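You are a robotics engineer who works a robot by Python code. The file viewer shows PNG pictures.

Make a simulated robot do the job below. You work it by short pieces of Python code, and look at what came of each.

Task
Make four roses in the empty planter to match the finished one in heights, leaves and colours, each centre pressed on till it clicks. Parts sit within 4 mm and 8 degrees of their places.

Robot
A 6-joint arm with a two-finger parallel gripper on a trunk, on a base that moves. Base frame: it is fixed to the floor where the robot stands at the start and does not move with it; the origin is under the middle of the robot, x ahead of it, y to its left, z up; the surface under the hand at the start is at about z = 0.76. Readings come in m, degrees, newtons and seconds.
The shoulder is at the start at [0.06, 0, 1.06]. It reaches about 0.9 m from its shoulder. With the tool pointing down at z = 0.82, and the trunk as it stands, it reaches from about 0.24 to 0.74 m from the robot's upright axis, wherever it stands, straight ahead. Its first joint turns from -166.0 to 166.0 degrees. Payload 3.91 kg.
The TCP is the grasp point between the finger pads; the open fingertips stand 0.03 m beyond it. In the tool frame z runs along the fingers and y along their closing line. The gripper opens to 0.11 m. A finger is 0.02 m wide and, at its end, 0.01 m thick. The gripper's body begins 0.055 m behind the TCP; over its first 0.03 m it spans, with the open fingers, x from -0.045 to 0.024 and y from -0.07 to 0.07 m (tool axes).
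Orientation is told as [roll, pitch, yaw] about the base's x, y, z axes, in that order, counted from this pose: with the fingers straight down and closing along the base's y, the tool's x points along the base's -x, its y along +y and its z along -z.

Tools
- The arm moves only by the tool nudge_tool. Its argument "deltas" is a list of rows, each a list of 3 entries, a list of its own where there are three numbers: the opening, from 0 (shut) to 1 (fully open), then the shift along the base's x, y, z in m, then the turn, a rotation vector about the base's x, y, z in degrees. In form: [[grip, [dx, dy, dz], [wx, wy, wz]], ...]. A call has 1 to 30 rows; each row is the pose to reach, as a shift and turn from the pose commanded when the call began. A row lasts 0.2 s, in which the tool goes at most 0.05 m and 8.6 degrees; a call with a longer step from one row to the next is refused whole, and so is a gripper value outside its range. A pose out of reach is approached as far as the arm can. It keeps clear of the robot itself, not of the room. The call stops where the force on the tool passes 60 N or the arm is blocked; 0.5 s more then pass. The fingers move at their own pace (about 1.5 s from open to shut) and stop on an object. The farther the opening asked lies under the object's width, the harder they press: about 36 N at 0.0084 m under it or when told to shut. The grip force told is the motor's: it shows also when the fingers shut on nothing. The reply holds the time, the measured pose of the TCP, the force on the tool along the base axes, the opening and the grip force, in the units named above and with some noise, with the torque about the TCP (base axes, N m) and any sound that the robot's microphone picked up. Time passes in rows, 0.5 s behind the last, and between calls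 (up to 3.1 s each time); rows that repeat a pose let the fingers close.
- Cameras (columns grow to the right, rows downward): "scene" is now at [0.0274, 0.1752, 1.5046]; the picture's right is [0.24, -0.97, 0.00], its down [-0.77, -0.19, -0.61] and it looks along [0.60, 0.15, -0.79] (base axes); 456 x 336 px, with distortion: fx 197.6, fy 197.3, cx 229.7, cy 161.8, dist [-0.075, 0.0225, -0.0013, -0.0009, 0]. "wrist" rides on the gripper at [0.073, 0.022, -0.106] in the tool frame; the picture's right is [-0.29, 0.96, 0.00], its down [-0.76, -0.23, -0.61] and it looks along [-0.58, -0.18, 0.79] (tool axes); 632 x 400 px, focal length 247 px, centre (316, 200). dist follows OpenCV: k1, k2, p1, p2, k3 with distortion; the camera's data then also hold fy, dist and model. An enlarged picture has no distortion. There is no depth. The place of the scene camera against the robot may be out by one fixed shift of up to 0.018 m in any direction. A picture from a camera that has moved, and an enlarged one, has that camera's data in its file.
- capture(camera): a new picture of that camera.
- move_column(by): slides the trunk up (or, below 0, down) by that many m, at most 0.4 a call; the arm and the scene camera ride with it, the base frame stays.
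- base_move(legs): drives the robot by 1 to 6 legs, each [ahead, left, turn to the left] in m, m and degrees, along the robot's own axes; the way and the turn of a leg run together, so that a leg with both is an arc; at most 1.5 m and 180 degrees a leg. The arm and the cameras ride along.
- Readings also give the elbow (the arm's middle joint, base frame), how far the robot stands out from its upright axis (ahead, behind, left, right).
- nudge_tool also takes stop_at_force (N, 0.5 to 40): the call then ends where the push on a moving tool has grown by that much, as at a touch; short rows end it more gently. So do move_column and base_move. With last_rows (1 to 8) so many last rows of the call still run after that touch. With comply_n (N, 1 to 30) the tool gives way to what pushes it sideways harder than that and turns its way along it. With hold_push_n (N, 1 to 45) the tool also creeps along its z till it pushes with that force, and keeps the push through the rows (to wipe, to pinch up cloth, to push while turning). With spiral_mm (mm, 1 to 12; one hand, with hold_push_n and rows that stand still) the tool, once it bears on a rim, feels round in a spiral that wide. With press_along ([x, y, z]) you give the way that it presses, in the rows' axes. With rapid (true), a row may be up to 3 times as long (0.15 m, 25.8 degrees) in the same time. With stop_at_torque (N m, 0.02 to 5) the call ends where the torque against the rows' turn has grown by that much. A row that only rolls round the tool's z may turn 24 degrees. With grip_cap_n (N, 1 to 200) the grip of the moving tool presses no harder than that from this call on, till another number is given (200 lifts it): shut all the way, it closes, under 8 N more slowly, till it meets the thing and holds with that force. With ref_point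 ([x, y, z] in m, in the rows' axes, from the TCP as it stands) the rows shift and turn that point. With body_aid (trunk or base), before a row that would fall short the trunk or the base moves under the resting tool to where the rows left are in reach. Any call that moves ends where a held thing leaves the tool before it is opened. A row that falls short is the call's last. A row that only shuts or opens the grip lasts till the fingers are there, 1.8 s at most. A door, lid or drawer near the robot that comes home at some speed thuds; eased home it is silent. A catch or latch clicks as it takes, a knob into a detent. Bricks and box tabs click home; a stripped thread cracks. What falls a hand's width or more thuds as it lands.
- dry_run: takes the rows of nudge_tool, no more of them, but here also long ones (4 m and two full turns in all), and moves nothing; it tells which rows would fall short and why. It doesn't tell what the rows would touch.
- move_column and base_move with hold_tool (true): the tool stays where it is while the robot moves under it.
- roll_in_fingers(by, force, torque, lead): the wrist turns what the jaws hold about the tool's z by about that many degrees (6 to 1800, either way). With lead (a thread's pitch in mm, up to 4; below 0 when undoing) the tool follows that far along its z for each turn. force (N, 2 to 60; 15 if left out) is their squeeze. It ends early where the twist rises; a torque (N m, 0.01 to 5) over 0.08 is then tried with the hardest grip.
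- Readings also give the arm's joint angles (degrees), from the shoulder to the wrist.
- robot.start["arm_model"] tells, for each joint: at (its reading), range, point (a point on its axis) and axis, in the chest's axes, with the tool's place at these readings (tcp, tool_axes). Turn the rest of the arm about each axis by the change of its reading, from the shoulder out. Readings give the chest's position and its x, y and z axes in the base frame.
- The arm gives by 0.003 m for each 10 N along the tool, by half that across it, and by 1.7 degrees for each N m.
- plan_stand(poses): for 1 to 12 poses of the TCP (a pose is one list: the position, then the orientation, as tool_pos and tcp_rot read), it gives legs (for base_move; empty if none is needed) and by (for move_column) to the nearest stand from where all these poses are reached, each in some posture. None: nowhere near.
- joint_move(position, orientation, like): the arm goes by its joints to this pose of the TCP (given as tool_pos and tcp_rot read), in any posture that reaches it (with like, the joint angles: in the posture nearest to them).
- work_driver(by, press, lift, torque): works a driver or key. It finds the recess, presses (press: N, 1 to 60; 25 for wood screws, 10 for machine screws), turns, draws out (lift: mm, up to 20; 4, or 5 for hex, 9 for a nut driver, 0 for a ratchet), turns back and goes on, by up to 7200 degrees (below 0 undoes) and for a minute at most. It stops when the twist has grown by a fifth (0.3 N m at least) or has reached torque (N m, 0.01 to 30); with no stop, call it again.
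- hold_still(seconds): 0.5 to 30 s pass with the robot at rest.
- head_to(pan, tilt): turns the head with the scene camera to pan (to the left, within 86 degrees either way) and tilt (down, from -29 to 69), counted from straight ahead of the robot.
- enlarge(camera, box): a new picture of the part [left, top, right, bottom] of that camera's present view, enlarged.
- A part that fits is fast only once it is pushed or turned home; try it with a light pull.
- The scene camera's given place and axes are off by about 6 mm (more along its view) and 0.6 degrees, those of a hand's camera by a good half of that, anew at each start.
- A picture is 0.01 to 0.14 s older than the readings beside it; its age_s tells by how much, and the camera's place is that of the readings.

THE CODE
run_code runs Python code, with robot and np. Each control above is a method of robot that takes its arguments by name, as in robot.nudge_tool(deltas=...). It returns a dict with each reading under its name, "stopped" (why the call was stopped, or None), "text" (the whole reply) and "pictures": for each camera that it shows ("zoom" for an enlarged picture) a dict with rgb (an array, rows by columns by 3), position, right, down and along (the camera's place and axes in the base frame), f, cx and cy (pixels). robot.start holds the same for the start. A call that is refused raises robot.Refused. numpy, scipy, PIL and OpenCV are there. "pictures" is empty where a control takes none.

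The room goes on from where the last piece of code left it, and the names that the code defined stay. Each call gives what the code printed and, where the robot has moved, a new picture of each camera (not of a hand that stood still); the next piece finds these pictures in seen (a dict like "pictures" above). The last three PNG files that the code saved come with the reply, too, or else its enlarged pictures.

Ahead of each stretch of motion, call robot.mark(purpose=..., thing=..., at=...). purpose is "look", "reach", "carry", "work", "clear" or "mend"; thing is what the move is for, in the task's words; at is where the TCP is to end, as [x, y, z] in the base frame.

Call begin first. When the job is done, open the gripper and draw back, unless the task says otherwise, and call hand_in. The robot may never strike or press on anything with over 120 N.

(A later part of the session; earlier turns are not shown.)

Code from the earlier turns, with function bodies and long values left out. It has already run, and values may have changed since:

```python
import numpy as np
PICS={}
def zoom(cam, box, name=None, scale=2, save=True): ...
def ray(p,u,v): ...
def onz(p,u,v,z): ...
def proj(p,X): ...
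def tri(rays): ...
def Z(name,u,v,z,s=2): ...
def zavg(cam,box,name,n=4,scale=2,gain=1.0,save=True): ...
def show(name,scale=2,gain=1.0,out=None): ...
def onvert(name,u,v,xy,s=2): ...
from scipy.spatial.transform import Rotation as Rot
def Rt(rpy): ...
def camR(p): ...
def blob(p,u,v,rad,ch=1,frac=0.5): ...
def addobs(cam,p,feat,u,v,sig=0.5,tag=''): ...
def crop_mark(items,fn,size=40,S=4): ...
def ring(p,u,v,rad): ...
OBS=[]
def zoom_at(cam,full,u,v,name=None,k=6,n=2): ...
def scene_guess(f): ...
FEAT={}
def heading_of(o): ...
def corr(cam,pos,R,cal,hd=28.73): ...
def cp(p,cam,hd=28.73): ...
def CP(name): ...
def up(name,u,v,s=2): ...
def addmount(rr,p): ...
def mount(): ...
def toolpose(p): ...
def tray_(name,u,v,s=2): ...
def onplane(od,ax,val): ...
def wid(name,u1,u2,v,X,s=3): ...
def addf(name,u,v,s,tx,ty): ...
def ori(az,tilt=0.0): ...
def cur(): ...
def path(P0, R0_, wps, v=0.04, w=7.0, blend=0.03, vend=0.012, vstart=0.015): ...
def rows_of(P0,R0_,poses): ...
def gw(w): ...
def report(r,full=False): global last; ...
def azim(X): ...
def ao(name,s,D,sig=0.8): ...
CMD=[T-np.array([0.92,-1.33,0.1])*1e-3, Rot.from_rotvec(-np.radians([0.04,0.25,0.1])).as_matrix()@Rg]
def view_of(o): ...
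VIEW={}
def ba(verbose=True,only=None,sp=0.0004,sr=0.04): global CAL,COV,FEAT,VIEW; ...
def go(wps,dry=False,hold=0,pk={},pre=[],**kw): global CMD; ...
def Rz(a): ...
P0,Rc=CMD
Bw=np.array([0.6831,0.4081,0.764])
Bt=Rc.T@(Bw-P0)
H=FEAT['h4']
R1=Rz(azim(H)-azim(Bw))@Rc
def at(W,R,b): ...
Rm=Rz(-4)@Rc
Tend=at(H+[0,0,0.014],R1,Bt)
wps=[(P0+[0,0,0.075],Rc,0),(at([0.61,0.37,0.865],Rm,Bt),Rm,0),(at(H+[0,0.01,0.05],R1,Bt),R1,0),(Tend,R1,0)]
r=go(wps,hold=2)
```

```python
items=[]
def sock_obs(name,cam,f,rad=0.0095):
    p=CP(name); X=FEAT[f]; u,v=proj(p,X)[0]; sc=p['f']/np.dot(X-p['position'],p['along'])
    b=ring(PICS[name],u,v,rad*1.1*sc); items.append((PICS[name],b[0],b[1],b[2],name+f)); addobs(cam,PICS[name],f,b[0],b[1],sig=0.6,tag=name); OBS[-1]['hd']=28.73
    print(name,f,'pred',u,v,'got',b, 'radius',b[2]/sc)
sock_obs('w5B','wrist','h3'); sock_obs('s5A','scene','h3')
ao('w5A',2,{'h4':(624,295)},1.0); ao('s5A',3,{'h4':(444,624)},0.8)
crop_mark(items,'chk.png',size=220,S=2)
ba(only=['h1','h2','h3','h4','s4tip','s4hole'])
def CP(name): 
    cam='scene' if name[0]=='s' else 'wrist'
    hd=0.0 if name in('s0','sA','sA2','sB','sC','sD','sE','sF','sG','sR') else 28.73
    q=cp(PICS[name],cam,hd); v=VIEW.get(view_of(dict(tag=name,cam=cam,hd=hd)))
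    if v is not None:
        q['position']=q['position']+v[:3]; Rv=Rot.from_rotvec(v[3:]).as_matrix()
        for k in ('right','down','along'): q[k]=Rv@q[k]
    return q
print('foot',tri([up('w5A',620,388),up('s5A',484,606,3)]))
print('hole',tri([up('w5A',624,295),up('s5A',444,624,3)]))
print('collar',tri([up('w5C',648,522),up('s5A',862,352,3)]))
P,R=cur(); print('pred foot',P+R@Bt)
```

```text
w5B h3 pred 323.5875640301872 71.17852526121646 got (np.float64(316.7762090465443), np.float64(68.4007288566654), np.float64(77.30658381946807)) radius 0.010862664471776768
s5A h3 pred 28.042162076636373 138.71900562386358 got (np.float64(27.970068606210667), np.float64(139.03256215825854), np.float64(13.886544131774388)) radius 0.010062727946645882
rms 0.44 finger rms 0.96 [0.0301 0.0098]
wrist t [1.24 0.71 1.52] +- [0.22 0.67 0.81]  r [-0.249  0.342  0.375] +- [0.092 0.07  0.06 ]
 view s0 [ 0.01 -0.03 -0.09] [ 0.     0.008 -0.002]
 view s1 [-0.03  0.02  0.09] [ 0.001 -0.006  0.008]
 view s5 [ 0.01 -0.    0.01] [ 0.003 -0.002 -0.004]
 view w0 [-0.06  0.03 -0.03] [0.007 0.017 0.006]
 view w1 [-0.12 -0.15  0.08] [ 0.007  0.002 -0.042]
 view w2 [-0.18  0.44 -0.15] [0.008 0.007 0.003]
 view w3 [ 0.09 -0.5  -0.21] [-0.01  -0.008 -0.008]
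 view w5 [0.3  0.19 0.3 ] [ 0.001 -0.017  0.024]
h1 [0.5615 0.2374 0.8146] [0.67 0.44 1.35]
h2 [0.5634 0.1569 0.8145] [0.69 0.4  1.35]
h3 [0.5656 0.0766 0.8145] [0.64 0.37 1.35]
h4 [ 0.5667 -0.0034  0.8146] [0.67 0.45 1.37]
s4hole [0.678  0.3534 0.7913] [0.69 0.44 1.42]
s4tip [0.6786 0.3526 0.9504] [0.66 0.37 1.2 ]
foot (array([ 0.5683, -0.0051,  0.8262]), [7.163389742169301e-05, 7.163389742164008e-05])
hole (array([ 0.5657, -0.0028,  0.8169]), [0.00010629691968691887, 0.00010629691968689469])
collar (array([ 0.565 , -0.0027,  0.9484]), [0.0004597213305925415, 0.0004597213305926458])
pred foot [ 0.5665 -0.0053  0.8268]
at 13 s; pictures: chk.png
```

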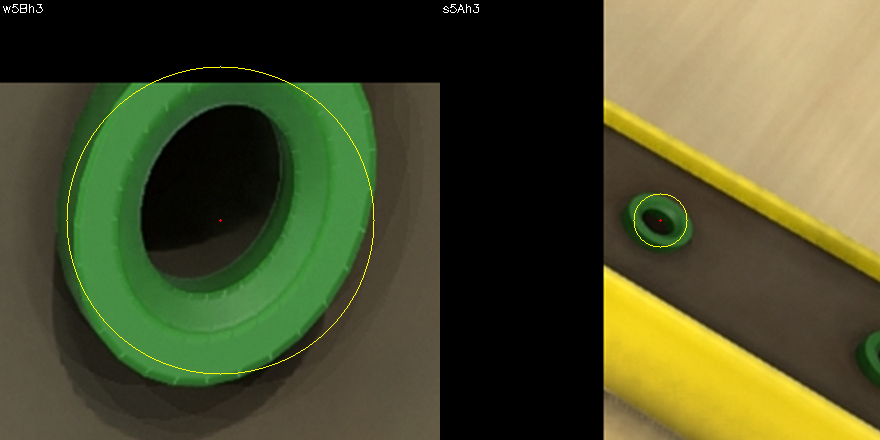

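```python
OBS=[o for o in OBS if not(o['tag']=='w5B')]
ba(only=['h1','h2','h3','h4','s4tip','s4hole'])
for zz in [0.824,0.826,0.828,0.830,0.832]:
    print(zz,((Z('w5A',620,388,zz)-Z('w5A',624,295,FEAT['h4'][2]))*1e3).round(2),((Z('s5A',484,606,zz,3)-Z('s5A',444,624,FEAT['h4'][2],3))*1e3).round(2))
def tray_(name,u,v,s=2):
    p=cp(PICS[name],'wrist'); P,R=toolpose(PICS[name]); o,d=ray(p,(u+.5)/s-.5,(v+.5)/s-.5); return R.T@(o-P), R.T@d
# stem axis in the tool frame, from the grasp
P3,R3=toolpose(PICS['w3']); P3=P3+VIEW['w3'][:3]
a=R3.T@(FEAT['s3hole']-P3); b=R3.T@(FEAT['s3sh']-P3); a[1]=b[1]=0
o,d=tray_('w5A',620,388); X,e=tri([(o,d),(a,(b-a)/np.linalg.norm(b-a))]); print('foot in tool',X,e,'below collar',np.linalg.norm(X-R3.T@(FEAT['s3col']-P3)))
print('world',P+VIEW['w5'][:3]+R@X,'axis',R@(b-a)/np.linalg.norm(b-a))
```

```text
rms 0.35 finger rms 0.97 [0.0302 0.0098]
wrist t [1.3  0.65 1.61] +- [0.22 0.67 0.82]  r [-0.242  0.32   0.389] +- [0.094 0.07  0.061]
 view s0 [ 0.01 -0.03 -0.08] [ 0.002  0.004 -0.003]
 view s1 [-0.02  0.01  0.08] [-0.002 -0.006  0.008]
 view s5 [-0.01  0.    0.  ] [ 0.002  0.001 -0.003]
 view w0 [-0.11  0.24  0.01] [0.016 0.019 0.019]
 view w1 [-0.2  -0.16  0.2 ] [ 0.004  0.001 -0.035]
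 view w2 [-0.22  0.4  -0.17] [0.006 0.009 0.003]
 view w3 [ 0.04 -0.55 -0.2 ] [-0.01  -0.006 -0.008]
 view w5 [0.55 0.06 0.15] [ 0.001 -0.024  0.004]
h1 [0.5609 0.2372 0.8153] [0.7  0.44 1.42]
h2 [0.5628 0.1569 0.8153] [0.73 0.4  1.43]
h3 [0.5646 0.0768 0.8153] [0.71 0.4  1.43]
h4 [ 0.5665 -0.0033  0.8153] [0.7  0.45 1.44]
s4hole [0.6778 0.3534 0.7914] [0.69 0.45 1.44]
s4tip [0.6784 0.3526 0.9504] [0.67 0.37 1.21]
0.824 [ 2.79 -2.34  8.69] [ 3.1  -2.48  8.69]
0.826 [ 2.09 -1.97 10.69] [ 1.28 -1.81 10.69]
0.828 [ 1.39 -1.6  12.69] [-0.54 -1.14 12.69]
0.83 [ 0.68 -1.23 14.69] [-2.36 -0.48 14.69]
0.832 [-0.02 -0.87 16.69] [-4.18  0.19 16.69]
foot in tool [0.031  0.0002 0.1464] [0.00023575505755456998, 0.00023575505755456965] below collar 0.11467120065724437
world [ 0.5672 -0.005   0.8289] axis [0.0132 0.0025 0.9999]
at 13 s; pictures: none, as the robot has not moved
```

```python
def down(dxy,zs,drot=(0,0,0),ref=None,grip=0.0,nfix=2,**kw):
    # zs: cumulative vertical shifts; the sideways correction (and a turn about ref) is spread over the first nfix rows
    global CMD
    P0,Rc=CMD; poses=[]
    for i,zz in enumerate(zs):
        t=min(1,(i+1)/nfix); dR=Rot.from_rotvec(np.radians(drot)*t).as_matrix()
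        Pn=P0+np.array([dxy[0]*t,dxy[1]*t,zz])
        if ref is not None: Pn=Pn+Rc@ref-dR@Rc@ref
        poses.append((Pn,dR@Rc,grip))
    r=robot.nudge_tool(deltas=rows_of(P0,Rc,poses),**kw); P,R=report(r)
    print('  err mm',((P-poses[-1][0])*1e3).round(2),'deg',np.degrees(Rot.from_matrix(R@poses[-1][1].T).as_rotvec()).round(2),len(poses),'rows')
    CMD=[np.array(poses[-1][0]),poses[-1][1]] if not r['stopped'] else [P,R]
    return r
Bt=X.copy()
zs=-np.cumsum([2,3,3,3,3,4,5,5,5,4,3,2,2,1.5,1.5,1.5])*1e-3; print(zs[-1])
r=down([-0.0014,0.0016],zs,drot=(0.1,-0.5,0),ref=Bt,stop_at_force=7)
P,R=cur(); print('foot',P+R@Bt)
```

```text
-0.0485
t: 16.3 | tool_pos: [0.5641, -0.0025, 0.9338] | tcp_rot: [0.1, -12.8, -12.3] | ft_force: [-1.3, -0.3, 6.3] | moment: [-0.08, 0.16, 0.03] | width: 0.0069 | gripper_force: 27.4 | joint angles: [40.7, 39.1, 0.0, 88.1, 0.0, 40.0, 0.3] | joints allow a turn about the tool's z of: [170.0, -170.0]
  pose [ 0.5644 -0.0036  0.9342] [  0.12 -12.84 -12.41] stopped: None
  err mm [-0.37 -2.14  1.67] deg [ 0.02 -0.17 -0.18] 16 rows
foot [ 0.5668 -0.0036  0.7845]
at 16 s; pictures: scene, wrist
```

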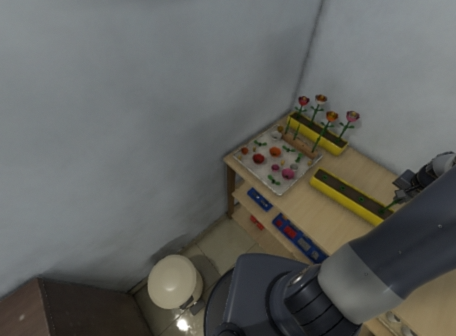

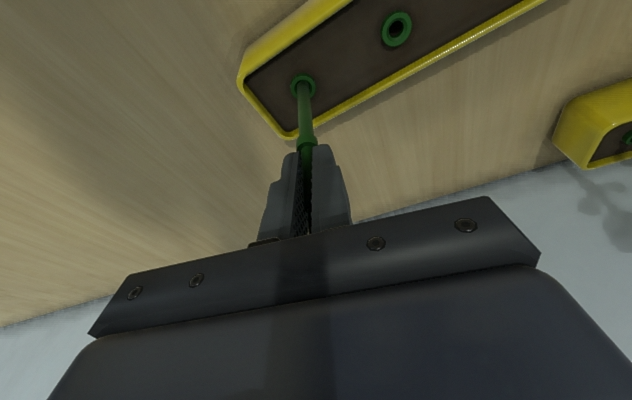

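```python
PICS['w6']=seen['wrist']; items=[]
u,v=proj(CP('w6'),FEAT['h3'])[0]; zoom_at('wrist',PICS['w6'],u,v,'w6B'); sock_obs('w6B','wrist','h3')
u,v=proj(CP('w6'),FEAT['h4'])[0]; zoom_at('wrist',PICS['w6'],u,v,'w6A'); show('w6A',2,2)
crop_mark(items,'chk.png',size=260,S=2)
# clearance model
def boxes(w):
    h=w/2
    B=[]
    for s in(1,-1):
        B.append((np.array([0,s*(h+0.005),0.0185]),np.array([0.01,0.0055,0.0115]),'tip'))
        B.append((np.array([0,s*(h+0.0075),-0.024]),np.array([0.01,0.008,0.031]),'finger'))
    B.append((np.array([-0.0105,0,-0.07]),np.array([0.0345,max(0.057,h+0.015),0.015]),'body'))
    B.append((np.array([-0.005,0,-0.11]),np.array([0.043,0.06,0.025]),'body2'))
    B.append((np.array([0,0,-0.2]),np.array([0.05,0.05,0.065]),'wrist'))
    B.append((np.array([0.078,0.023,-0.113]),np.array([0.026,0.026,0.024]),'camera'))
    return B
ENV={}
def cyl(c,z0,z1,r,n=12,dz=0.004):
    a=np.arange(n)*2*np.pi/n; zz=np.linspace(z0,z1,max(2,int((z1-z0)/dz)+1))
    return np.array([[c[0]+r*np.cos(t),c[1]+r*np.sin(t),z] for t in a for z in zz])
def stem_pts(c,zcol): return np.vstack([cyl(c,0.79,zcol,0.005),cyl(c,zcol-0.008,zcol,0.0065),cyl(c,zcol,zcol+0.045,0.004),cyl(c,zcol+0.045,zcol+0.072,0.0023)])
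def cup_pts(c,z0,r0,r1,h): return np.vstack([cyl(c,z0+h*t,z0+h*t+1e-4,r0+(r1-r0)*np.sqrt(t),n=36)[::2] for t in np.linspace(0,1,8)])
def leaf_pts(c,ztop,ang):
    d=np.array([np.cos(np.radians(ang)),np.sin(np.radians(ang)),0]); n=np.array([-d[1],d[0],0]); o=np.array([c[0],c[1],ztop])
    L=[o+s*d*t+n*q*0.009*np.sin(np.pi*(t-0.006)/0.03)+[0,0,-0.007+0.012*min(1,(t-0.006)/0.022)] for s in(1,-1) for t in np.linspace(0.007,0.035,10) for q in(-1,0,1)]
    return np.vstack([L,cyl(c,ztop-0.016,ztop,0.007)])
def line_pts(a,b,d=0.004):
    a,b=np.array(a,float),np.array(b,float); n=int(np.linalg.norm(b-a)/d)+2; return a+(b-a)*np.linspace(0,1,n)[:,None]
def clear(poses,skip=(),top=4):
    out={}
    for i,(P,R,g) in enumerate(poses):
        for k,pts in ENV.items():
            if k in skip: continue
            q=(pts-P)@R
            for c,h,nm in boxes(g*0.11 if g>0.02 else HELDW):
                d=np.abs(q-c)-h; dist=np.linalg.norm(np.maximum(d,0),axis=1)+np.minimum(d.max(1),0)
                m=dist.min()
                if k not in out or m<out[k][0]: out[k]=(m,nm,i)
    print('clearance mm:',[(k,round(v[0]*1e3,1),v[1],v[2]) for k,v in sorted(out.items(),key=lambda a:a[1][0])[:top]])
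    return out
HELDW=0.008
print('wall foot pts',Z('w2B',728,798,0.76),Z('w2B',1262,25,0.76))
for nm,u,v,s in [('w2',432,128,1),('w2',521,0,1),('w2',535,10,1),('w3',440,178,1),('w3',600,5,1)]: print(Z(nm,u,v,0.76,s))
zavg('wrist',[520,60,632,200],'w6C',n=1,gain=2);
```

```text
w6B h3 pred 311.299144131022 165.50909837687163 got (np.float64(309.2204694557845), np.float64(174.56057870573713), np.float64(92.76866403341072)) radius 0.011218640361100653
wall foot pts [0.7905 0.621  0.76  ] [0.6105 0.6365 0.76  ]
[0.7682 0.6266 0.76  ]
[0.6061 0.6401 0.76  ]
[0.611  0.6636 0.76  ]
[0.801  0.6222 0.76  ]
[0.596  0.6471 0.76  ]
at 16 s; pictures: w6A.png, chk.png, w6C.png
```

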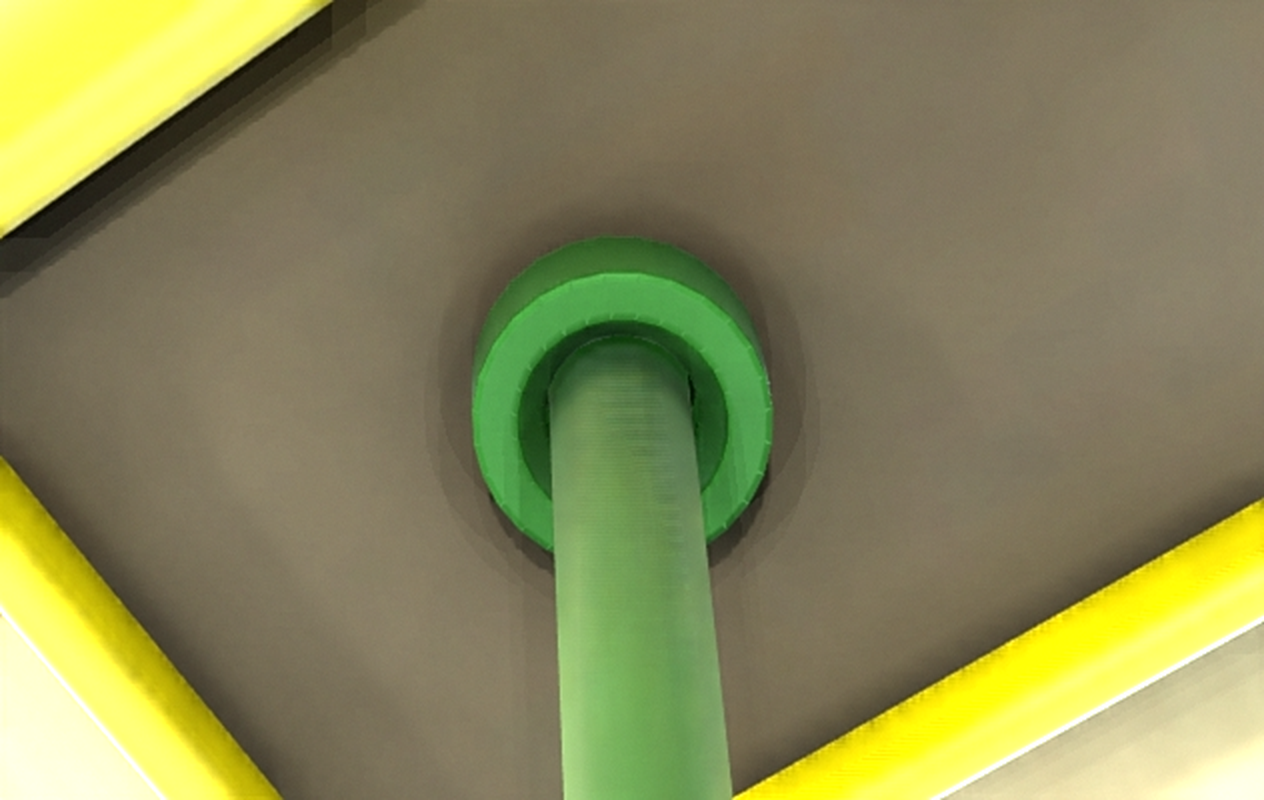

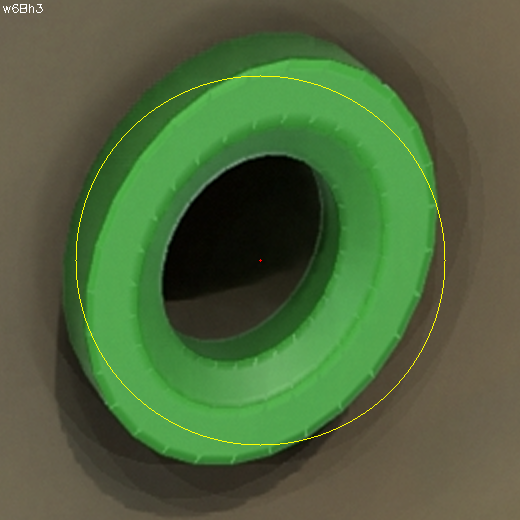

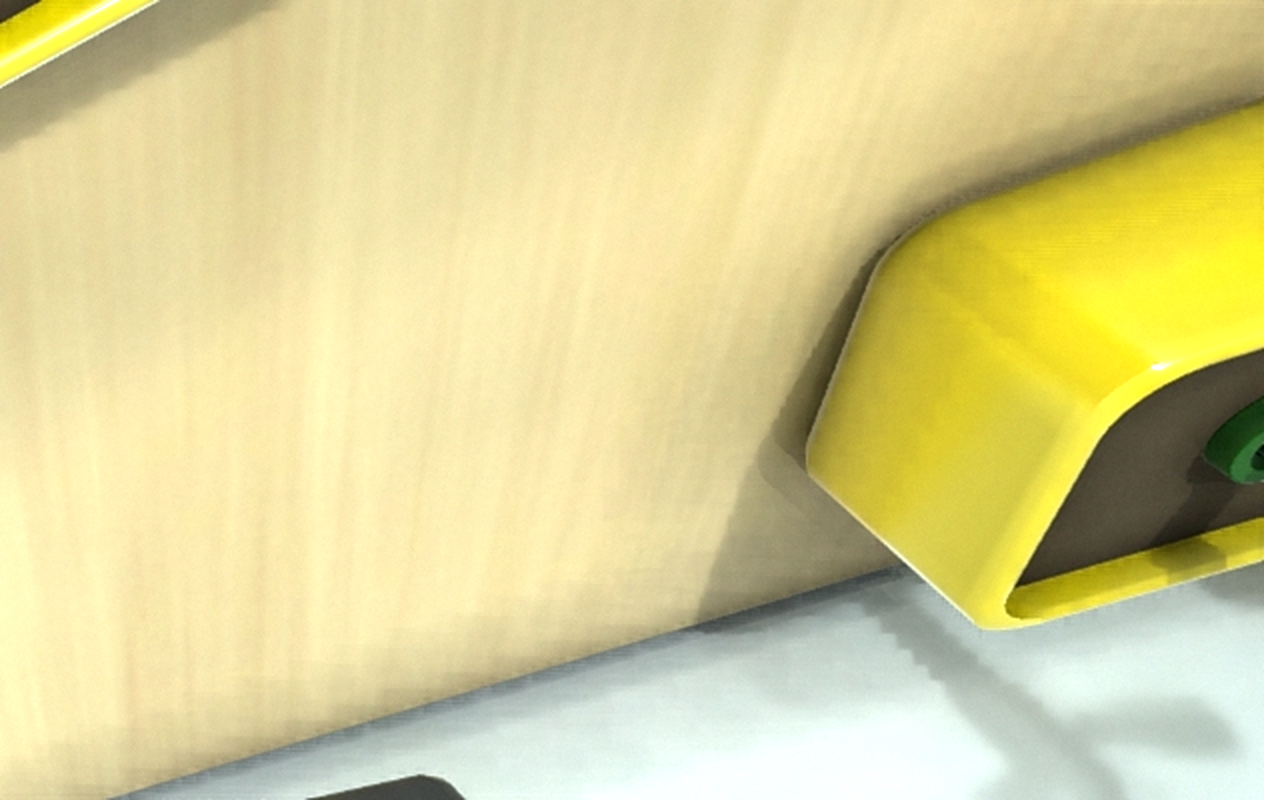

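```python
ao('w6A',2,{'h4':(623,418)},1.0)
ba(only=['h1','h2','h3','h4','s2sh','s2col','s2tip','s1sh'])
def wall_y(x): return 0.6365-0.087*(x-0.61)
ENV['wall']=np.array([[x,wall_y(x),z] for x in np.arange(0.25,0.9,0.005) for z in np.arange(0.76,1.2,0.005)])
for k in ['s1','s2','s4']: ENV[k]=stem_pts(FEAT[k+'col'],FEAT[k+'col'][2])
ENV['p4']=stem_pts(FEAT['h4'],0.9)
for k,(x,y,zt) in {'m1':(0.837,0.532,0.94),'m2':(0.83,0.452,0.99),'m3':(0.821,0.371,0.94),'m4':(0.813,0.291,0.99)}.items(): ENV[k]=cyl((x,y),0.8,zt,0.033)
P0,Rc=CMD
S=np.r_[(FEAT['s2col'][:2]+FEAT['s2sh'][:2])/2,FEAT['s2col'][2]+0.0245]; Rg=ori(azim(S),14); T=S-Rg@np.array([0,0,0.012]); print(S,T)
g=gw(0.026)
wps=[(P0+[0,0,0.092],Rc,g),(np.array([0.635,0.40,1.02]),ori(26,14),g),(T+[0,0,0.085],Rg,g),(T+[0,0,0.07],Rg,g)]
ps=go(wps,dry=True,pre=[g]); clear(ps);
```

```text
rms 0.34 finger rms 0.95 [0.0301 0.0098]
wrist t [1.49 0.49 1.36] +- [0.22 0.67 0.81]  r [-0.285  0.307  0.348] +- [0.089 0.068 0.057]
 view s1 [-0.01  0.01  0.06] [-0.003 -0.005  0.008]
 view s5 [-0.01  0.   -0.  ] [ 0.002  0.001 -0.003]
 view w0 [-0.05  0.17  0.1 ] [0.014 0.01  0.016]
 view w1 [-0.2  -0.21  0.15] [-0.003  0.004 -0.033]
 view w2 [-0.21  0.41 -0.14] [0.007 0.009 0.004]
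 view w3 [ 0.11 -0.58 -0.17] [-0.011 -0.008 -0.008]
 view w5 [ 0.81 -0.09  0.24] [-0.006 -0.034  0.004]
 view w6 [-0.33  0.29 -0.19] [0.012 0.014 0.002]
h1 [0.5609 0.2372 0.8155] [0.64 0.41 1.3 ]
h2 [0.5629 0.1568 0.8155] [0.66 0.37 1.3 ]
h3 [0.5648 0.0767 0.8155] [0.59 0.33 1.29]
h4 [ 0.5667 -0.0034  0.8156] [0.62 0.39 1.31]
s1sh [0.6948 0.518  0.8768] [0.86 0.86 1.41]
s2col [0.6889 0.4628 0.831 ] [0.87 0.64 1.64]
s2sh [0.6891 0.4629 0.8768] [0.82 0.62 1.42]
s2tip [0.6888 0.4625 0.9008] [0.87 0.66 1.4 ]
[0.689  0.4629 0.8555] [0.6865 0.4614 0.8671]
19 rows; every row is in reach
clearance mm: [('p4', np.float64(5.1), 'tip', 0), ('s2', np.float64(10.8), 'tip', 18), ('s1', np.float64(27.4), 'tip', 18), ('s4', np.float64(47.5), 'tip', 14)]
at 16 s; pictures: scene, wrist
```

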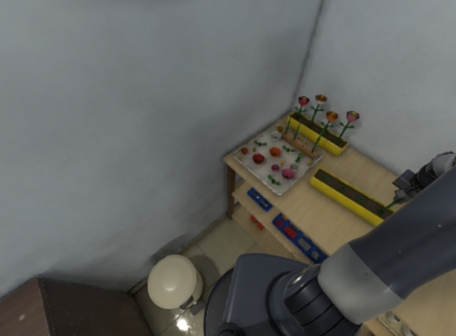

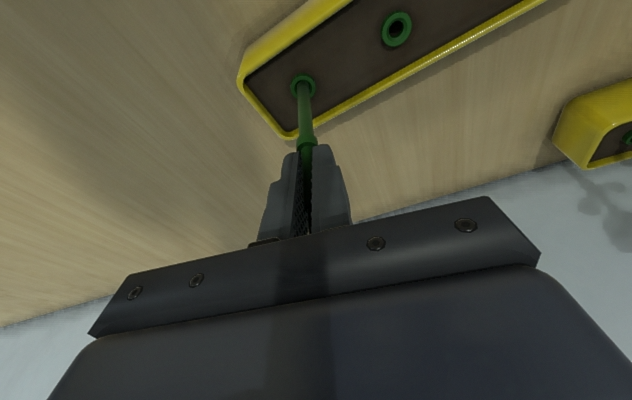

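```python
def L3(a): return [float(round(x,4)) for x in a]
def release(w,lift,thing,Rn=None,dxy=(0,0),v=0.035):
    P0,Rc=CMD; g=gw(w); E=P0+[dxy[0],dxy[1],lift]
    robot.mark(purpose='clear', thing=thing, at=L3(E))
    return go([(E,Rc if Rn is None else Rn,g)],pre=[g],pk=dict(v=v,vstart=0.008,vend=0.03))
r=release(0.026,0.085,'tall stem')
print('CMD',CMD[0])
robot.mark(purpose='reach', thing='short stem', at=L3(T))
wps=[(np.array([0.635,0.40,1.02]),ori(26,14),g),(T+[0,0,0.085],Rg,g),(T,Rg,g)]
ps=go(wps,dry=True); clear(ps)
r=go(wps,hold=1)
```

```text
t: 19.4 | tool_pos: [0.5638, -0.0012, 1.0165] | tcp_rot: [0.1, -12.7, -12.3] | ft_force: [0.6, 0.6, -0.3] | moment: [-0.01, 0.02, 0.01] | width: 0.026 | gripper_force: 0.0 | joint angles: [40.6, 31.3, 0.0, 83.8, 0.0, 52.3, 0.4] | joints allow a turn about the tool's z of: [170.0, -170.0]
  pose [ 0.5627 -0.0019  1.0161] [  0.08 -12.58 -12.29] stopped: None
  err mm [-2.14 -0.42 -1.41] deg [ 0.04  0.09 -0.06] 6 rows
CMD [ 0.5648 -0.0015  1.0175]
18 rows; every row is in reach
clearance mm: [('s2', np.float64(8.3), 'tip', 17), ('p4', np.float64(14.5), 'tip', 0), ('s1', np.float64(24.2), 'tip', 17), ('s4', np.float64(27.1), 'body2', 17)]
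t: 23.8 | tool_pos: [0.6866, 0.4602, 0.8664] | tcp_rot: [0.0, -14.2, 30.1] | ft_force: [-0.2, 0.3, -0.3] | moment: [0.02, -0.01, 0.01] | width: 0.026 | gripper_force: 0.1 | joint angles: [-1.8, 74.6, 0.0, 31.0, -0.2, 60.1, 0.3] | joints allow a turn about the tool's z of: [170.0, -170.0]
  pose [0.6863 0.461  0.8656] [ -0.14 -14.18  30.18] stopped: None
  err mm [-0.25 -0.43 -1.51] deg [-0.03 -0.23 -0.3 ] 19 rows
at 24 s; pictures: scene, wrist
```

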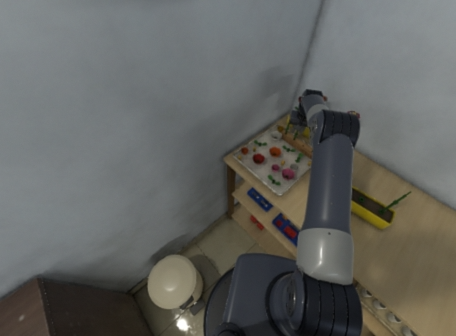

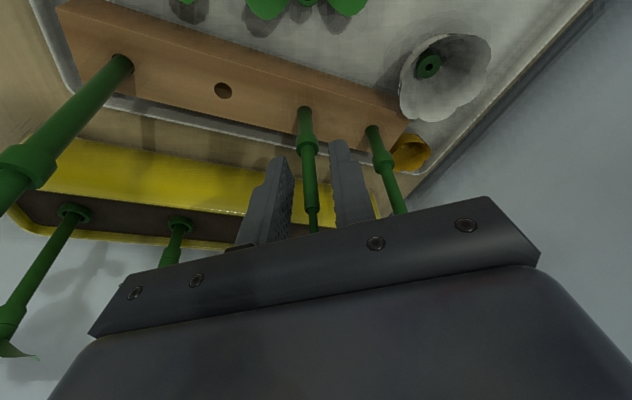

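```python
CMD[0]=CMD[0]+np.array([-0.0004,-0.0005,-0.0013])
PICS['w7']=seen['wrist']
z,_=zavg('wrist',[200,70,450,240],'w7A',n=2,gain=2.0)
z,_=zavg('wrist',[370,20,520,190],'w7B',n=2,gain=2.0)
P,R=cur()
for f in ['s2hole','s2col','s2sh']: print(f,R.T@(FEAT[f]-P)*1e3, proj(CP('w7A'),FEAT[f])*2+0.5)
for f in ['s3hole','s1hole','s1col']: print(f,proj(CP('w7A'),FEAT[f])*2+0.5)
```

```text
s2hole [15.711   0.5131 72.5041] [[540.1226 212.3299]]
s2col [ 5.3668  0.3913 34.3682] [[556.4766 387.1808]]
s2sh [-6.0727  0.1938 -9.956 ] [[581.3233 671.5575]]
s3hole [[159.5153 109.1142]]
s1hole [[855.8255 298.3824]]
s1col [[921.4587 467.0431]]
at 24 s; pictures: w7A.png, w7B.png
```

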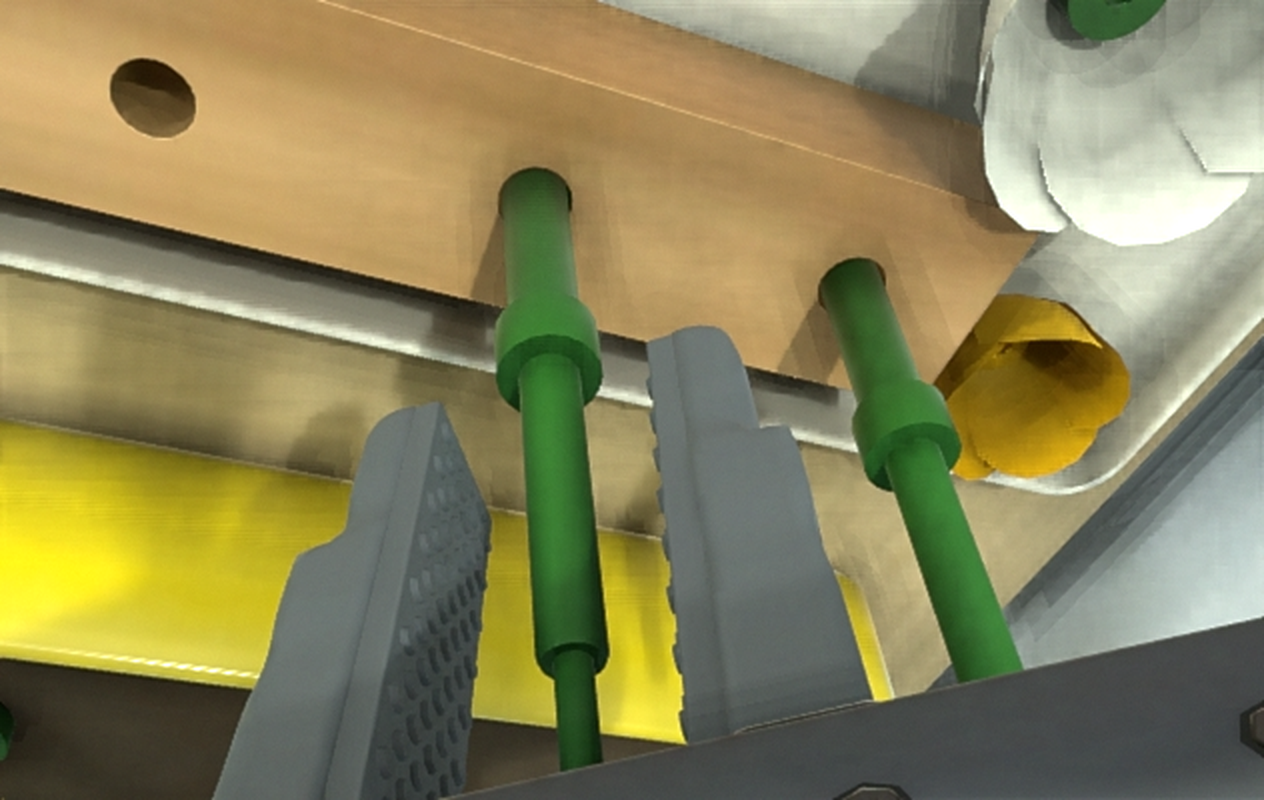

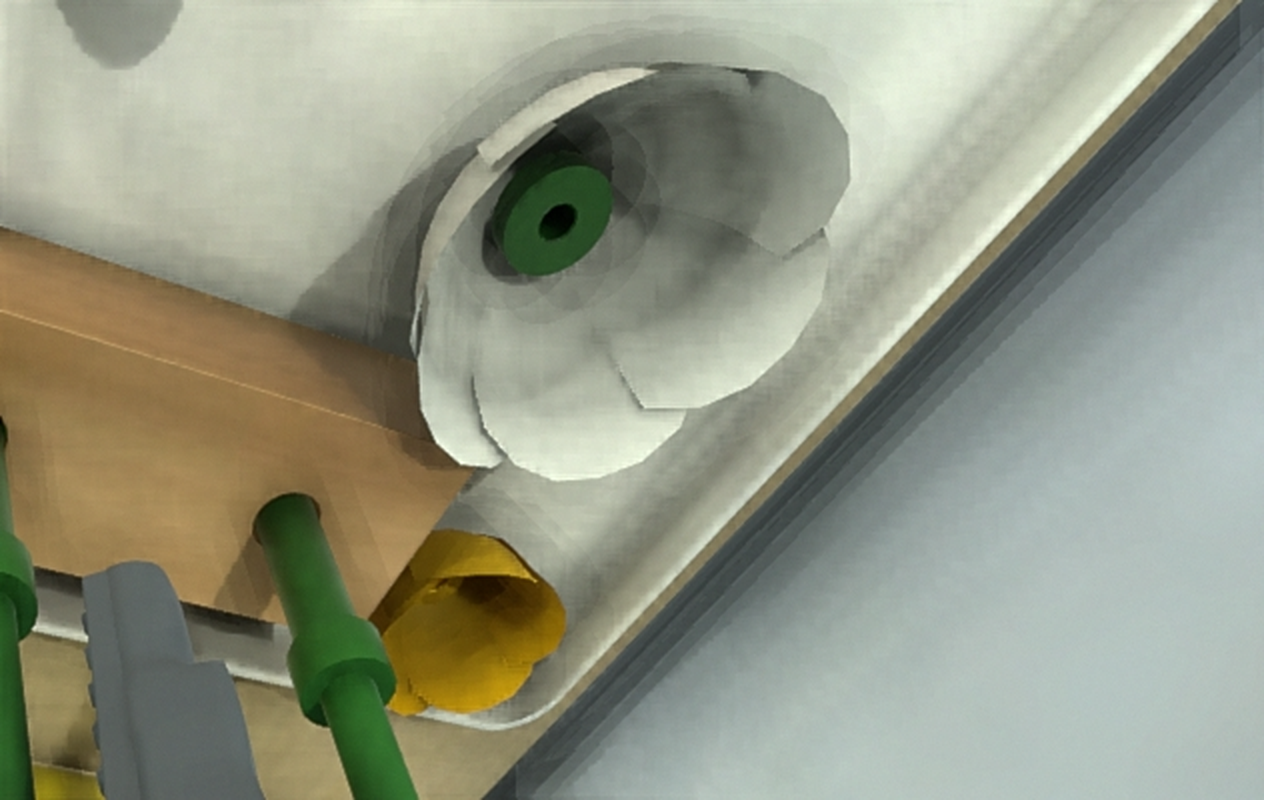

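```python
ao('w7A',2,{'s3hole':(153,98),'s2hole':(535,201),'s1hole':(852,290),'s2col':(550,376),'s2sh':(573,662),'s1col':(912,458)},1.0)
ao('w7B',2,{'Owhite':(558,221)},1.0)
import functools
ba=functools.partial(ba,sp=0.0007,sr=0.12)
ba(only=['h1','h2','h3','h4','s2sh','s2col','s2hole','s1sh'])
def truepose(name):
    # tool pose consistent with the fitted view
    P,R=toolpose(PICS[name]); v=VIEW.get(view_of(dict(tag=name,cam='wrist')),np.zeros(6)); Rv=Rot.from_rotvec(v[3:]).as_matrix()
    c=cp(PICS[name],'wrist')['position']
    return c+v[:3]+Rv@(P-c), Rv@R
P7,R7=truepose('w7'); print(P7,P7-CMD[0],np.degrees(Rot.from_matrix(R7@CMD[1].T).as_rotvec()))
for f in ['s2hole','s2col','s2sh']: print(f,R7.T@(FEAT[f]-P7)*1e3)
```

```text
rms 0.34 finger rms 0.87 [0.03   0.0098]
wrist t [1.76 0.72 1.39] +- [0.33 0.72 0.82]  r [-0.278  0.255  0.244] +- [0.142 0.111 0.088]
 view s5 [-0.02  0.01 -0.  ] [ 0.023  0.007 -0.021]
 view w0 [0.15 0.1  0.34] [ 0.062  0.016 -0.004]
 view w1 [-0.26 -0.15  0.09] [ 0.029  0.027 -0.095]
 view w2 [-0.4   0.31 -0.49] [-0.021  0.061 -0.001]
 view w3 [-0.22 -0.91 -0.43] [-0.022  0.013 -0.02 ]
 view w5 [ 0.69 -0.02  0.22] [-0.008 -0.097  0.013]
 view w6 [-0.25  0.25 -0.1 ] [0.03  0.03  0.005]
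 view w7 [0.36 0.4  0.36] [ 0.019 -0.08   0.01 ]
h1 [0.5609 0.237  0.8157] [0.72 0.51 1.39]
h2 [0.5629 0.1567 0.8157] [0.76 0.47 1.39]
h3 [0.5648 0.0766 0.8157] [0.73 0.47 1.39]
h4 [ 0.5669 -0.0036  0.8158] [0.78 0.56 1.41]
s1sh [0.6941 0.5171 0.877 ] [0.88 0.82 1.28]
s2col [0.6884 0.4623 0.8311] [0.91 0.63 1.45]
s2hole [0.6878 0.4619 0.7916] [0.87 0.65 1.4 ]
s2sh [0.6886 0.4623 0.8771] [0.84 0.6  1.27]
[0.6867 0.4614 0.8661] [0.0006 0.0005 0.0003] [-0.0064 -0.3097 -0.2955]
s2hole [17.2086  0.1362 72.5528]
s2col [ 6.8103  0.0392 34.3818]
s2sh [ -4.7076  -0.138  -10.0604]
at 24 s; pictures: none, as the robot has not moved
```

```python
def foot_in_tool(k,P,R,L):
    a=R.T@(FEAT[k+'hole']-P); b=R.T@(FEAT[k+'sh']-P); c=R.T@(FEAT[k+'col']-P); a[1]=b[1]=c[1]=0
    ax=R.T@np.array([0,0,1.]); ax[1]=0; ax/=np.linalg.norm(ax)
    m=(a+b+c)/3; m=m+ax*np.dot(c-m,ax)
    return m-ax*L, ax
Bt,ax=foot_in_tool('s2',P7,R7,0.0647); print(Bt,ax)
del ENV['s2']
P0,Rc=CMD; H=FEAT['h3']
def align(R,ax):  # smallest turn that puts the held axis upright
    a=R@ax; v=np.cross(a,[0,0,1.]); return Rot.from_rotvec(v).as_matrix()@R
R1=align(Rz(azim(H)-azim(P0))@Rc,ax); Rm=Rz(-5)@Rc
Tend=at(H+[0,0,0.012],R1,Bt)
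wps=[(P0+[0,0,0.08],Rc,0),(at([0.60,0.41,0.875],Rm,Bt),Rm,0),(at(H+[0,0.012,0.05],R1,Bt),R1,0),(Tend,R1,0)]
ps=go(wps,dry=True); clear(ps+[(at(H-[0,0,0.031],R1,Bt),R1,gw(0.026))])
r=go([],pre=[0.0],grip_cap_n=25)
robot.mark(purpose='carry', thing='short stem', at=L3(at(H-[0,0,0.03],R1,Bt)))
assert 0.005<r['width']<0.009
r=go(wps,hold=2)
```

```text
[0.0229 0.     0.097 ] [-0.2464  0.     -0.9692]
17 rows; every row is in reach
clearance mm: [('p4', np.float64(17.6), 'body2', 17), ('s4', np.float64(27.2), 'body2', 0), ('s1', np.float64(32.0), 'finger', 0), ('m2', np.float64(60.8), 'body', 0)]
t: 25.0 | tool_pos: [0.6861, 0.4597, 0.8667] | tcp_rot: [-0.2, -14.0, 30.3] | ft_force: [0.5, 0.4, -0.4] | mean force: [-0.21, 0.04, -0.05] | moment: [0.05, 0.0, 0.0] | width: 0.0069 | gripper_force: 27.4 | joint angles: [-1.8, 74.5, 0.0, 31.1, -0.3, 60.3, 0.4] | joints allow a turn about the tool's z of: [170.0, -170.0]
  pose [0.6868 0.4605 0.8662] [ -0.19 -13.98  30.13] stopped: None
  err mm [ 0.69 -0.36  0.33] deg [-0.17 -0.08 -0.36] 1 rows
t: 29.6 | tool_pos: [0.5648, 0.0756, 0.9273] | tcp_rot: [0.2, -14.3, -2.8] | ft_force: [-0.7, 0.1, 0.0] | mean force: [0.22, 0.08, -0.14] | moment: [-0.02, 0.01, 0.0] | width: 0.0069 | gripper_force: 27.0 | joint angles: [31.8, 38.0, 0.0, 91.8, 0.5, 35.9, -0.8] | joints allow a turn about the tool's z of: [170.0, -170.0]
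  pose [0.5632 0.0748 0.9276] [  0.17 -14.27  -2.8 ] stopped: None
  err mm [ 0.09 -1.92  0.15] deg [ 0.17 -0.02  0.14] 19 rows
at 30 s; pictures: scene, wrist
```

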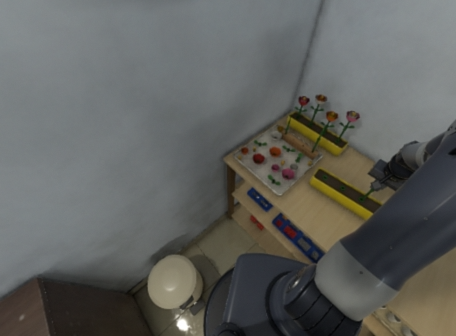

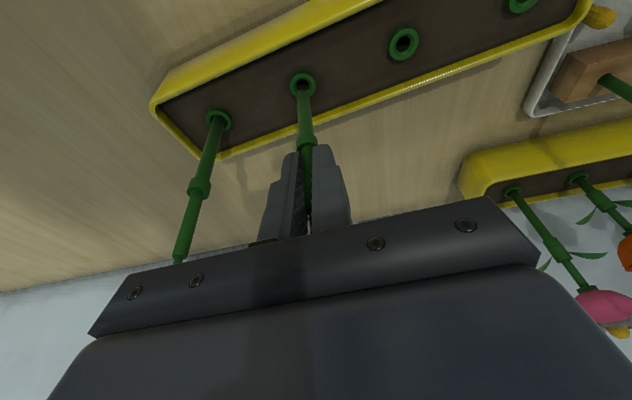

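```python
PICS['w8']=seen['wrist']; PICS['s8']=seen['scene']; items=[]
def zf(name,full,X,k=6,showit=False,gain=2.0):
    cam='scene' if name[0]=='s' else 'wrist'
    u,v=proj(CP(full),X)[0]; zoom_at(cam,PICS[full],u,v,name,k=k)
    if showit: show(name,2 if cam=='wrist' else 3,gain)
zf('w8B','w8',FEAT['h2']); sock_obs('w8B','wrist','h2')
zf('w8A','w8',FEAT['h3']+[0,0,0.008],showit=True)
zf('w8C','w8',FEAT['h4']+[0,0,0.07],k=2.2,showit=True)
zf('s8A','s8',FEAT['h3']+[0,0.02,0.01],showit=True); sock_obs('s8A','scene','h2')
```

```text
w8B h2 pred 316.4998490280243 197.33289778808603 got (np.float64(309.5250003747901), np.float64(192.85683267370274), np.float64(89.23118004936022)) radius 0.010941357901579461
s8A h2 pred 132.20870027546084 121.33964129953775 got (np.float64(132.51492849960897), np.float64(121.45853815216176), np.float64(13.344455288693668)) radius 0.009821107940346581
at 30 s; pictures: w8A.png, w8C.png, s8A.png
```

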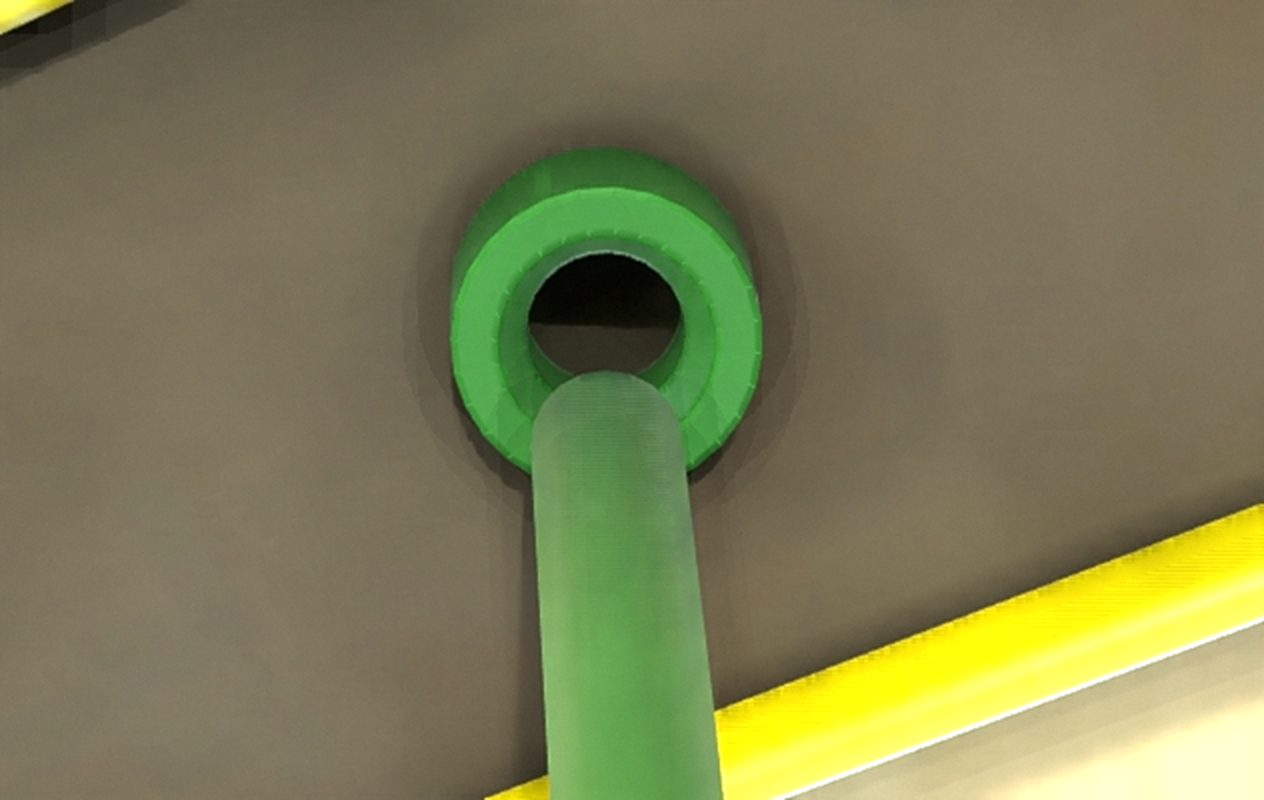

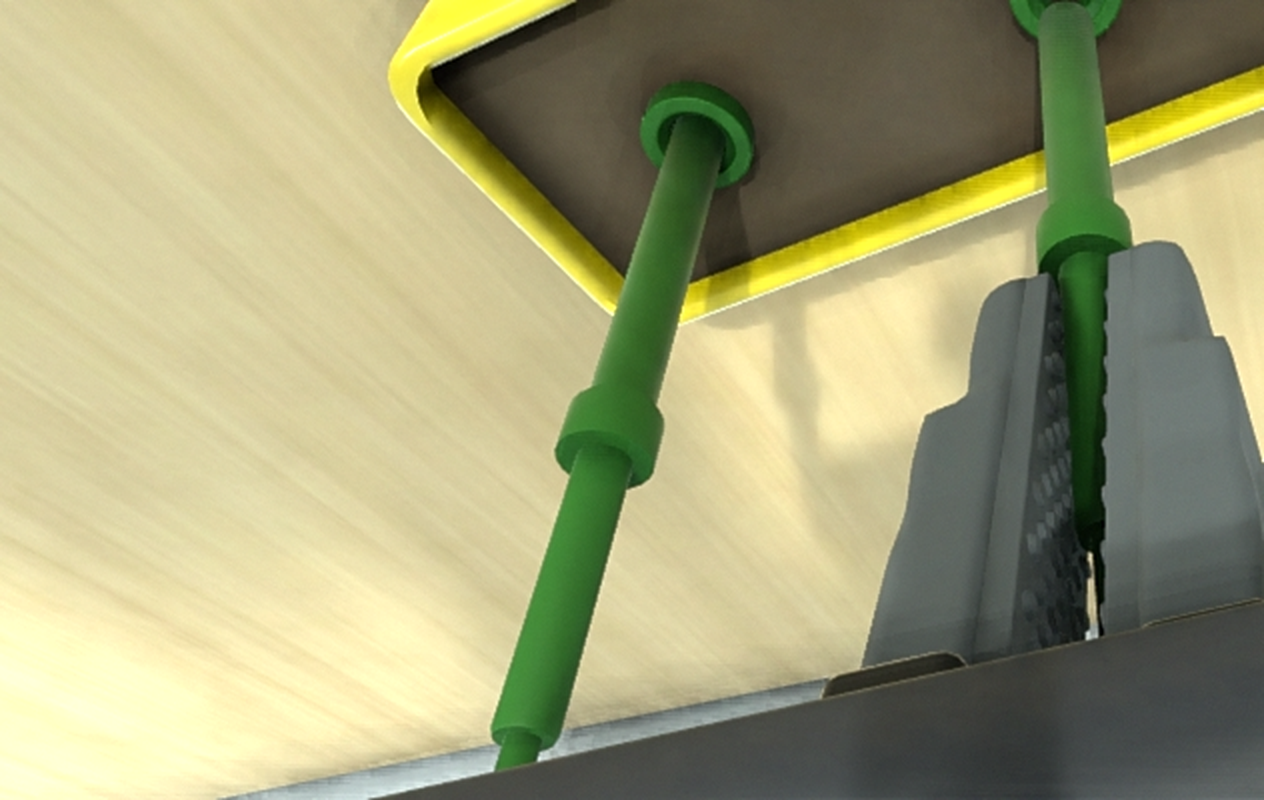

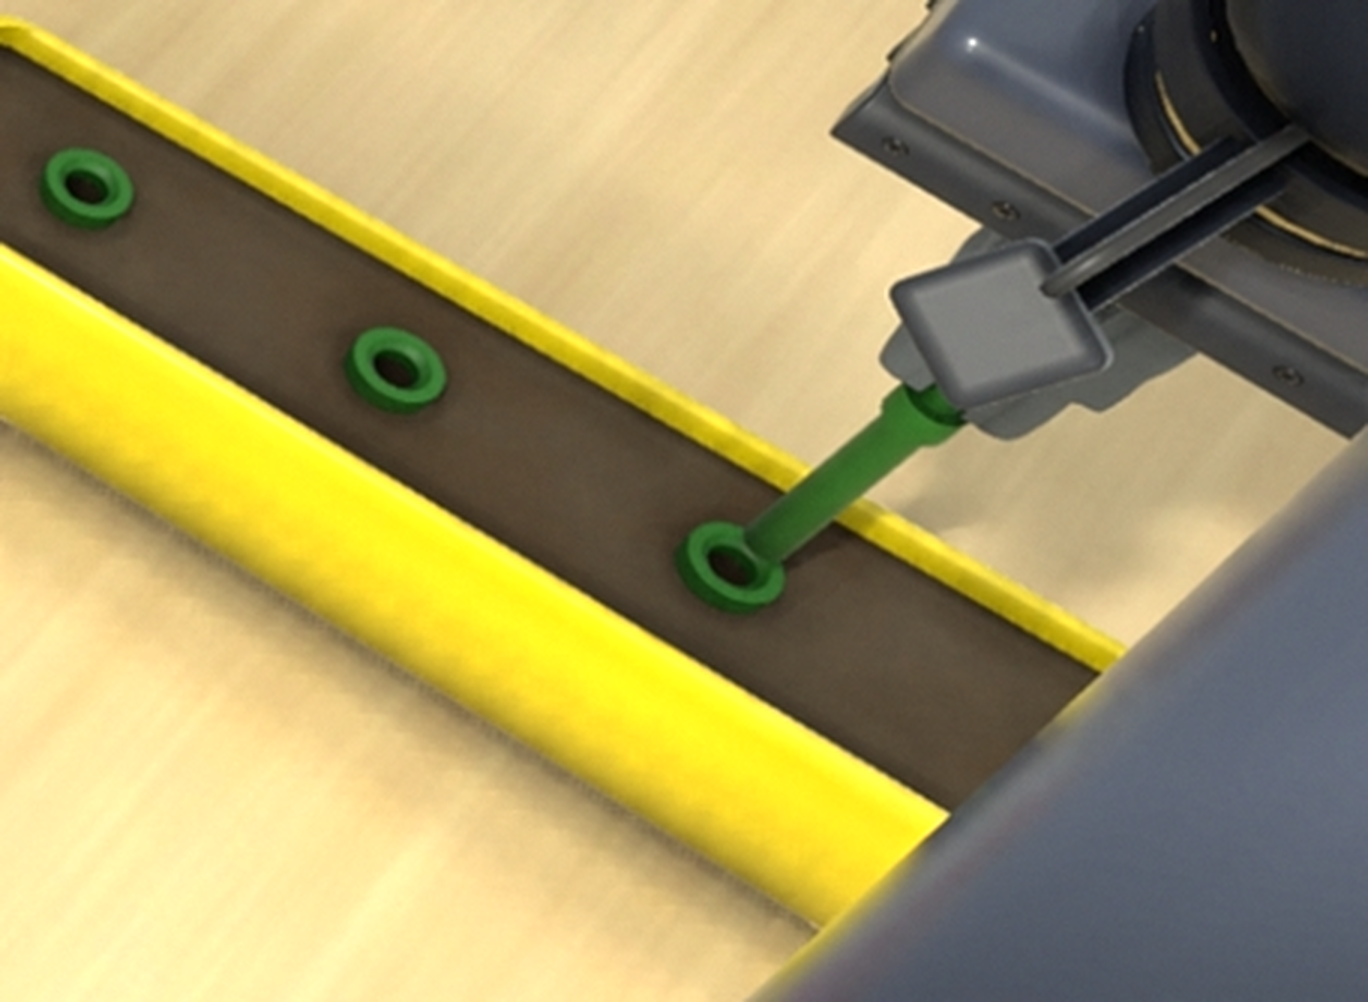

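```python
ao('w8A',2,{'h3':(607,338)},1.0); ao('w8C',2,{'h4':(696,143)},1.0); ao('s8A',3,{'h3':(735,560),'h1':(88,184)},0.8)
ba(only=['h1','h2','h3','h4'])
P8,R8=truepose('w8')
o,d=tray_('w8A',608,444); X,e=tri([(o,d),(Bt,ax)]); print('foot tool',X,e,Bt)
for b in (X,Bt): print((P8+R8@b-FEAT['h3'])*1e3)
for zz in [0.826,0.828,0.830]:
    print(zz,((Z('w8A',608,444,zz)-FEAT['h3'])*1e3).round(2),((Z('s8A',768,543,zz,3)-FEAT['h3'])*1e3).round(2))
print('p4 collar',onvert('w8C',606,459,FEAT['h4']),'shoulder',onvert('w8C',523,738,FEAT['h4']))
print('true-cmd',(P8-CMD[0])*1e3)
```

```text
rms 0.34 finger rms 0.88 [0.03   0.0098]
wrist t [1.83 0.75 1.44] +- [0.32 0.72 0.82]  r [-0.271  0.255  0.252] +- [0.14  0.109 0.085]
 view w0 [0.09 0.04 0.35] [ 0.052  0.021 -0.   ]
 view w1 [-0.31 -0.22  0.13] [ 0.021  0.031 -0.093]
 view w2 [-0.41  0.27 -0.51] [-0.026  0.062 -0.002]
 view w3 [-0.24 -0.95 -0.48] [-0.027  0.015 -0.021]
 view w5 [ 0.6  -0.1   0.21] [-0.017 -0.085  0.008]
 view w6 [-0.36  0.18 -0.08] [ 0.023  0.041 -0.001]
 view w7 [0.33 0.37 0.3 ] [ 0.016 -0.077  0.008]
 view w8 [0.36 0.39 0.06] [ 0.057 -0.038  0.005]
h1 [0.5608 0.2369 0.8157] [0.67 0.47 1.29]
h2 [0.5627 0.1566 0.8157] [0.66 0.43 1.28]
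h3 [0.5647 0.0765 0.8157] [0.66 0.43 1.29]
h4 [ 0.5668 -0.0036  0.8157] [0.72 0.53 1.3 ]
foot tool [0.0229 0.0001 0.0972] [0.00010069498222728075, 0.00010069498222727904] [0.0229 0.     0.097 ]
[ 0.689  -0.9069 12.0932]
[ 0.6598 -1.0041 12.2909]
0.826 [ 1.64 -1.08 10.31] [ 0.84 -1.7  10.31]
0.828 [ 0.61 -0.78 12.31] [-0.97 -1.26 12.31]
0.83 [-0.43 -0.47 14.31] [-2.79 -0.83 14.31]
p4 collar (np.float64(0.8987339032311348), 0.00012287057948748292) shoulder (np.float64(0.9448502460432346), 0.0005442427313313292)
true-cmd [ 0.5062 -1.437   0.2367]
at 30 s; pictures: none, as the robot has not moved
```

```python
zs=-np.cumsum([2,3,3,3,3,4,5,5,5,4,3,2,1.5,1.5,1])*1e-3; print(zs[-1])
r=down([-0.0005,0.001],zs,stop_at_force=7)
P,R=cur(); print('foot',P+R@Bt)
```

```text
-0.046
t: 33.5 | tool_pos: [0.5632, 0.0779, 0.8849] | tcp_rot: [0.1, -14.0, -2.8] | ft_force: [-1.2, -0.9, 1.6] | moment: [-0.05, 0.06, 0.01] | width: 0.0069 | gripper_force: 27.0 | joint angles: [31.7, 43.2, 0.0, 92.8, 0.3, 29.9, -0.5] | joints allow a turn about the tool's z of: [170.0, -170.0] | stopped in row 15: the force on the tool changed by as much as was asked; the commanded pose now lies on the row's line, as far along as the tool got
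  pose [0.5623 0.0772 0.8838] [  0.11 -14.09  -2.75] stopped: stopped in row 15: the force on the tool changed by as much as was asked; the commanded pose now lies on the row's line, as far along as the tool got
  err mm [-0.27 -0.46  2.37] deg [0.12 0.17 0.18] 15 rows
foot [0.5637 0.0773 0.7841]
at 33 s; pictures: scene, wrist
```

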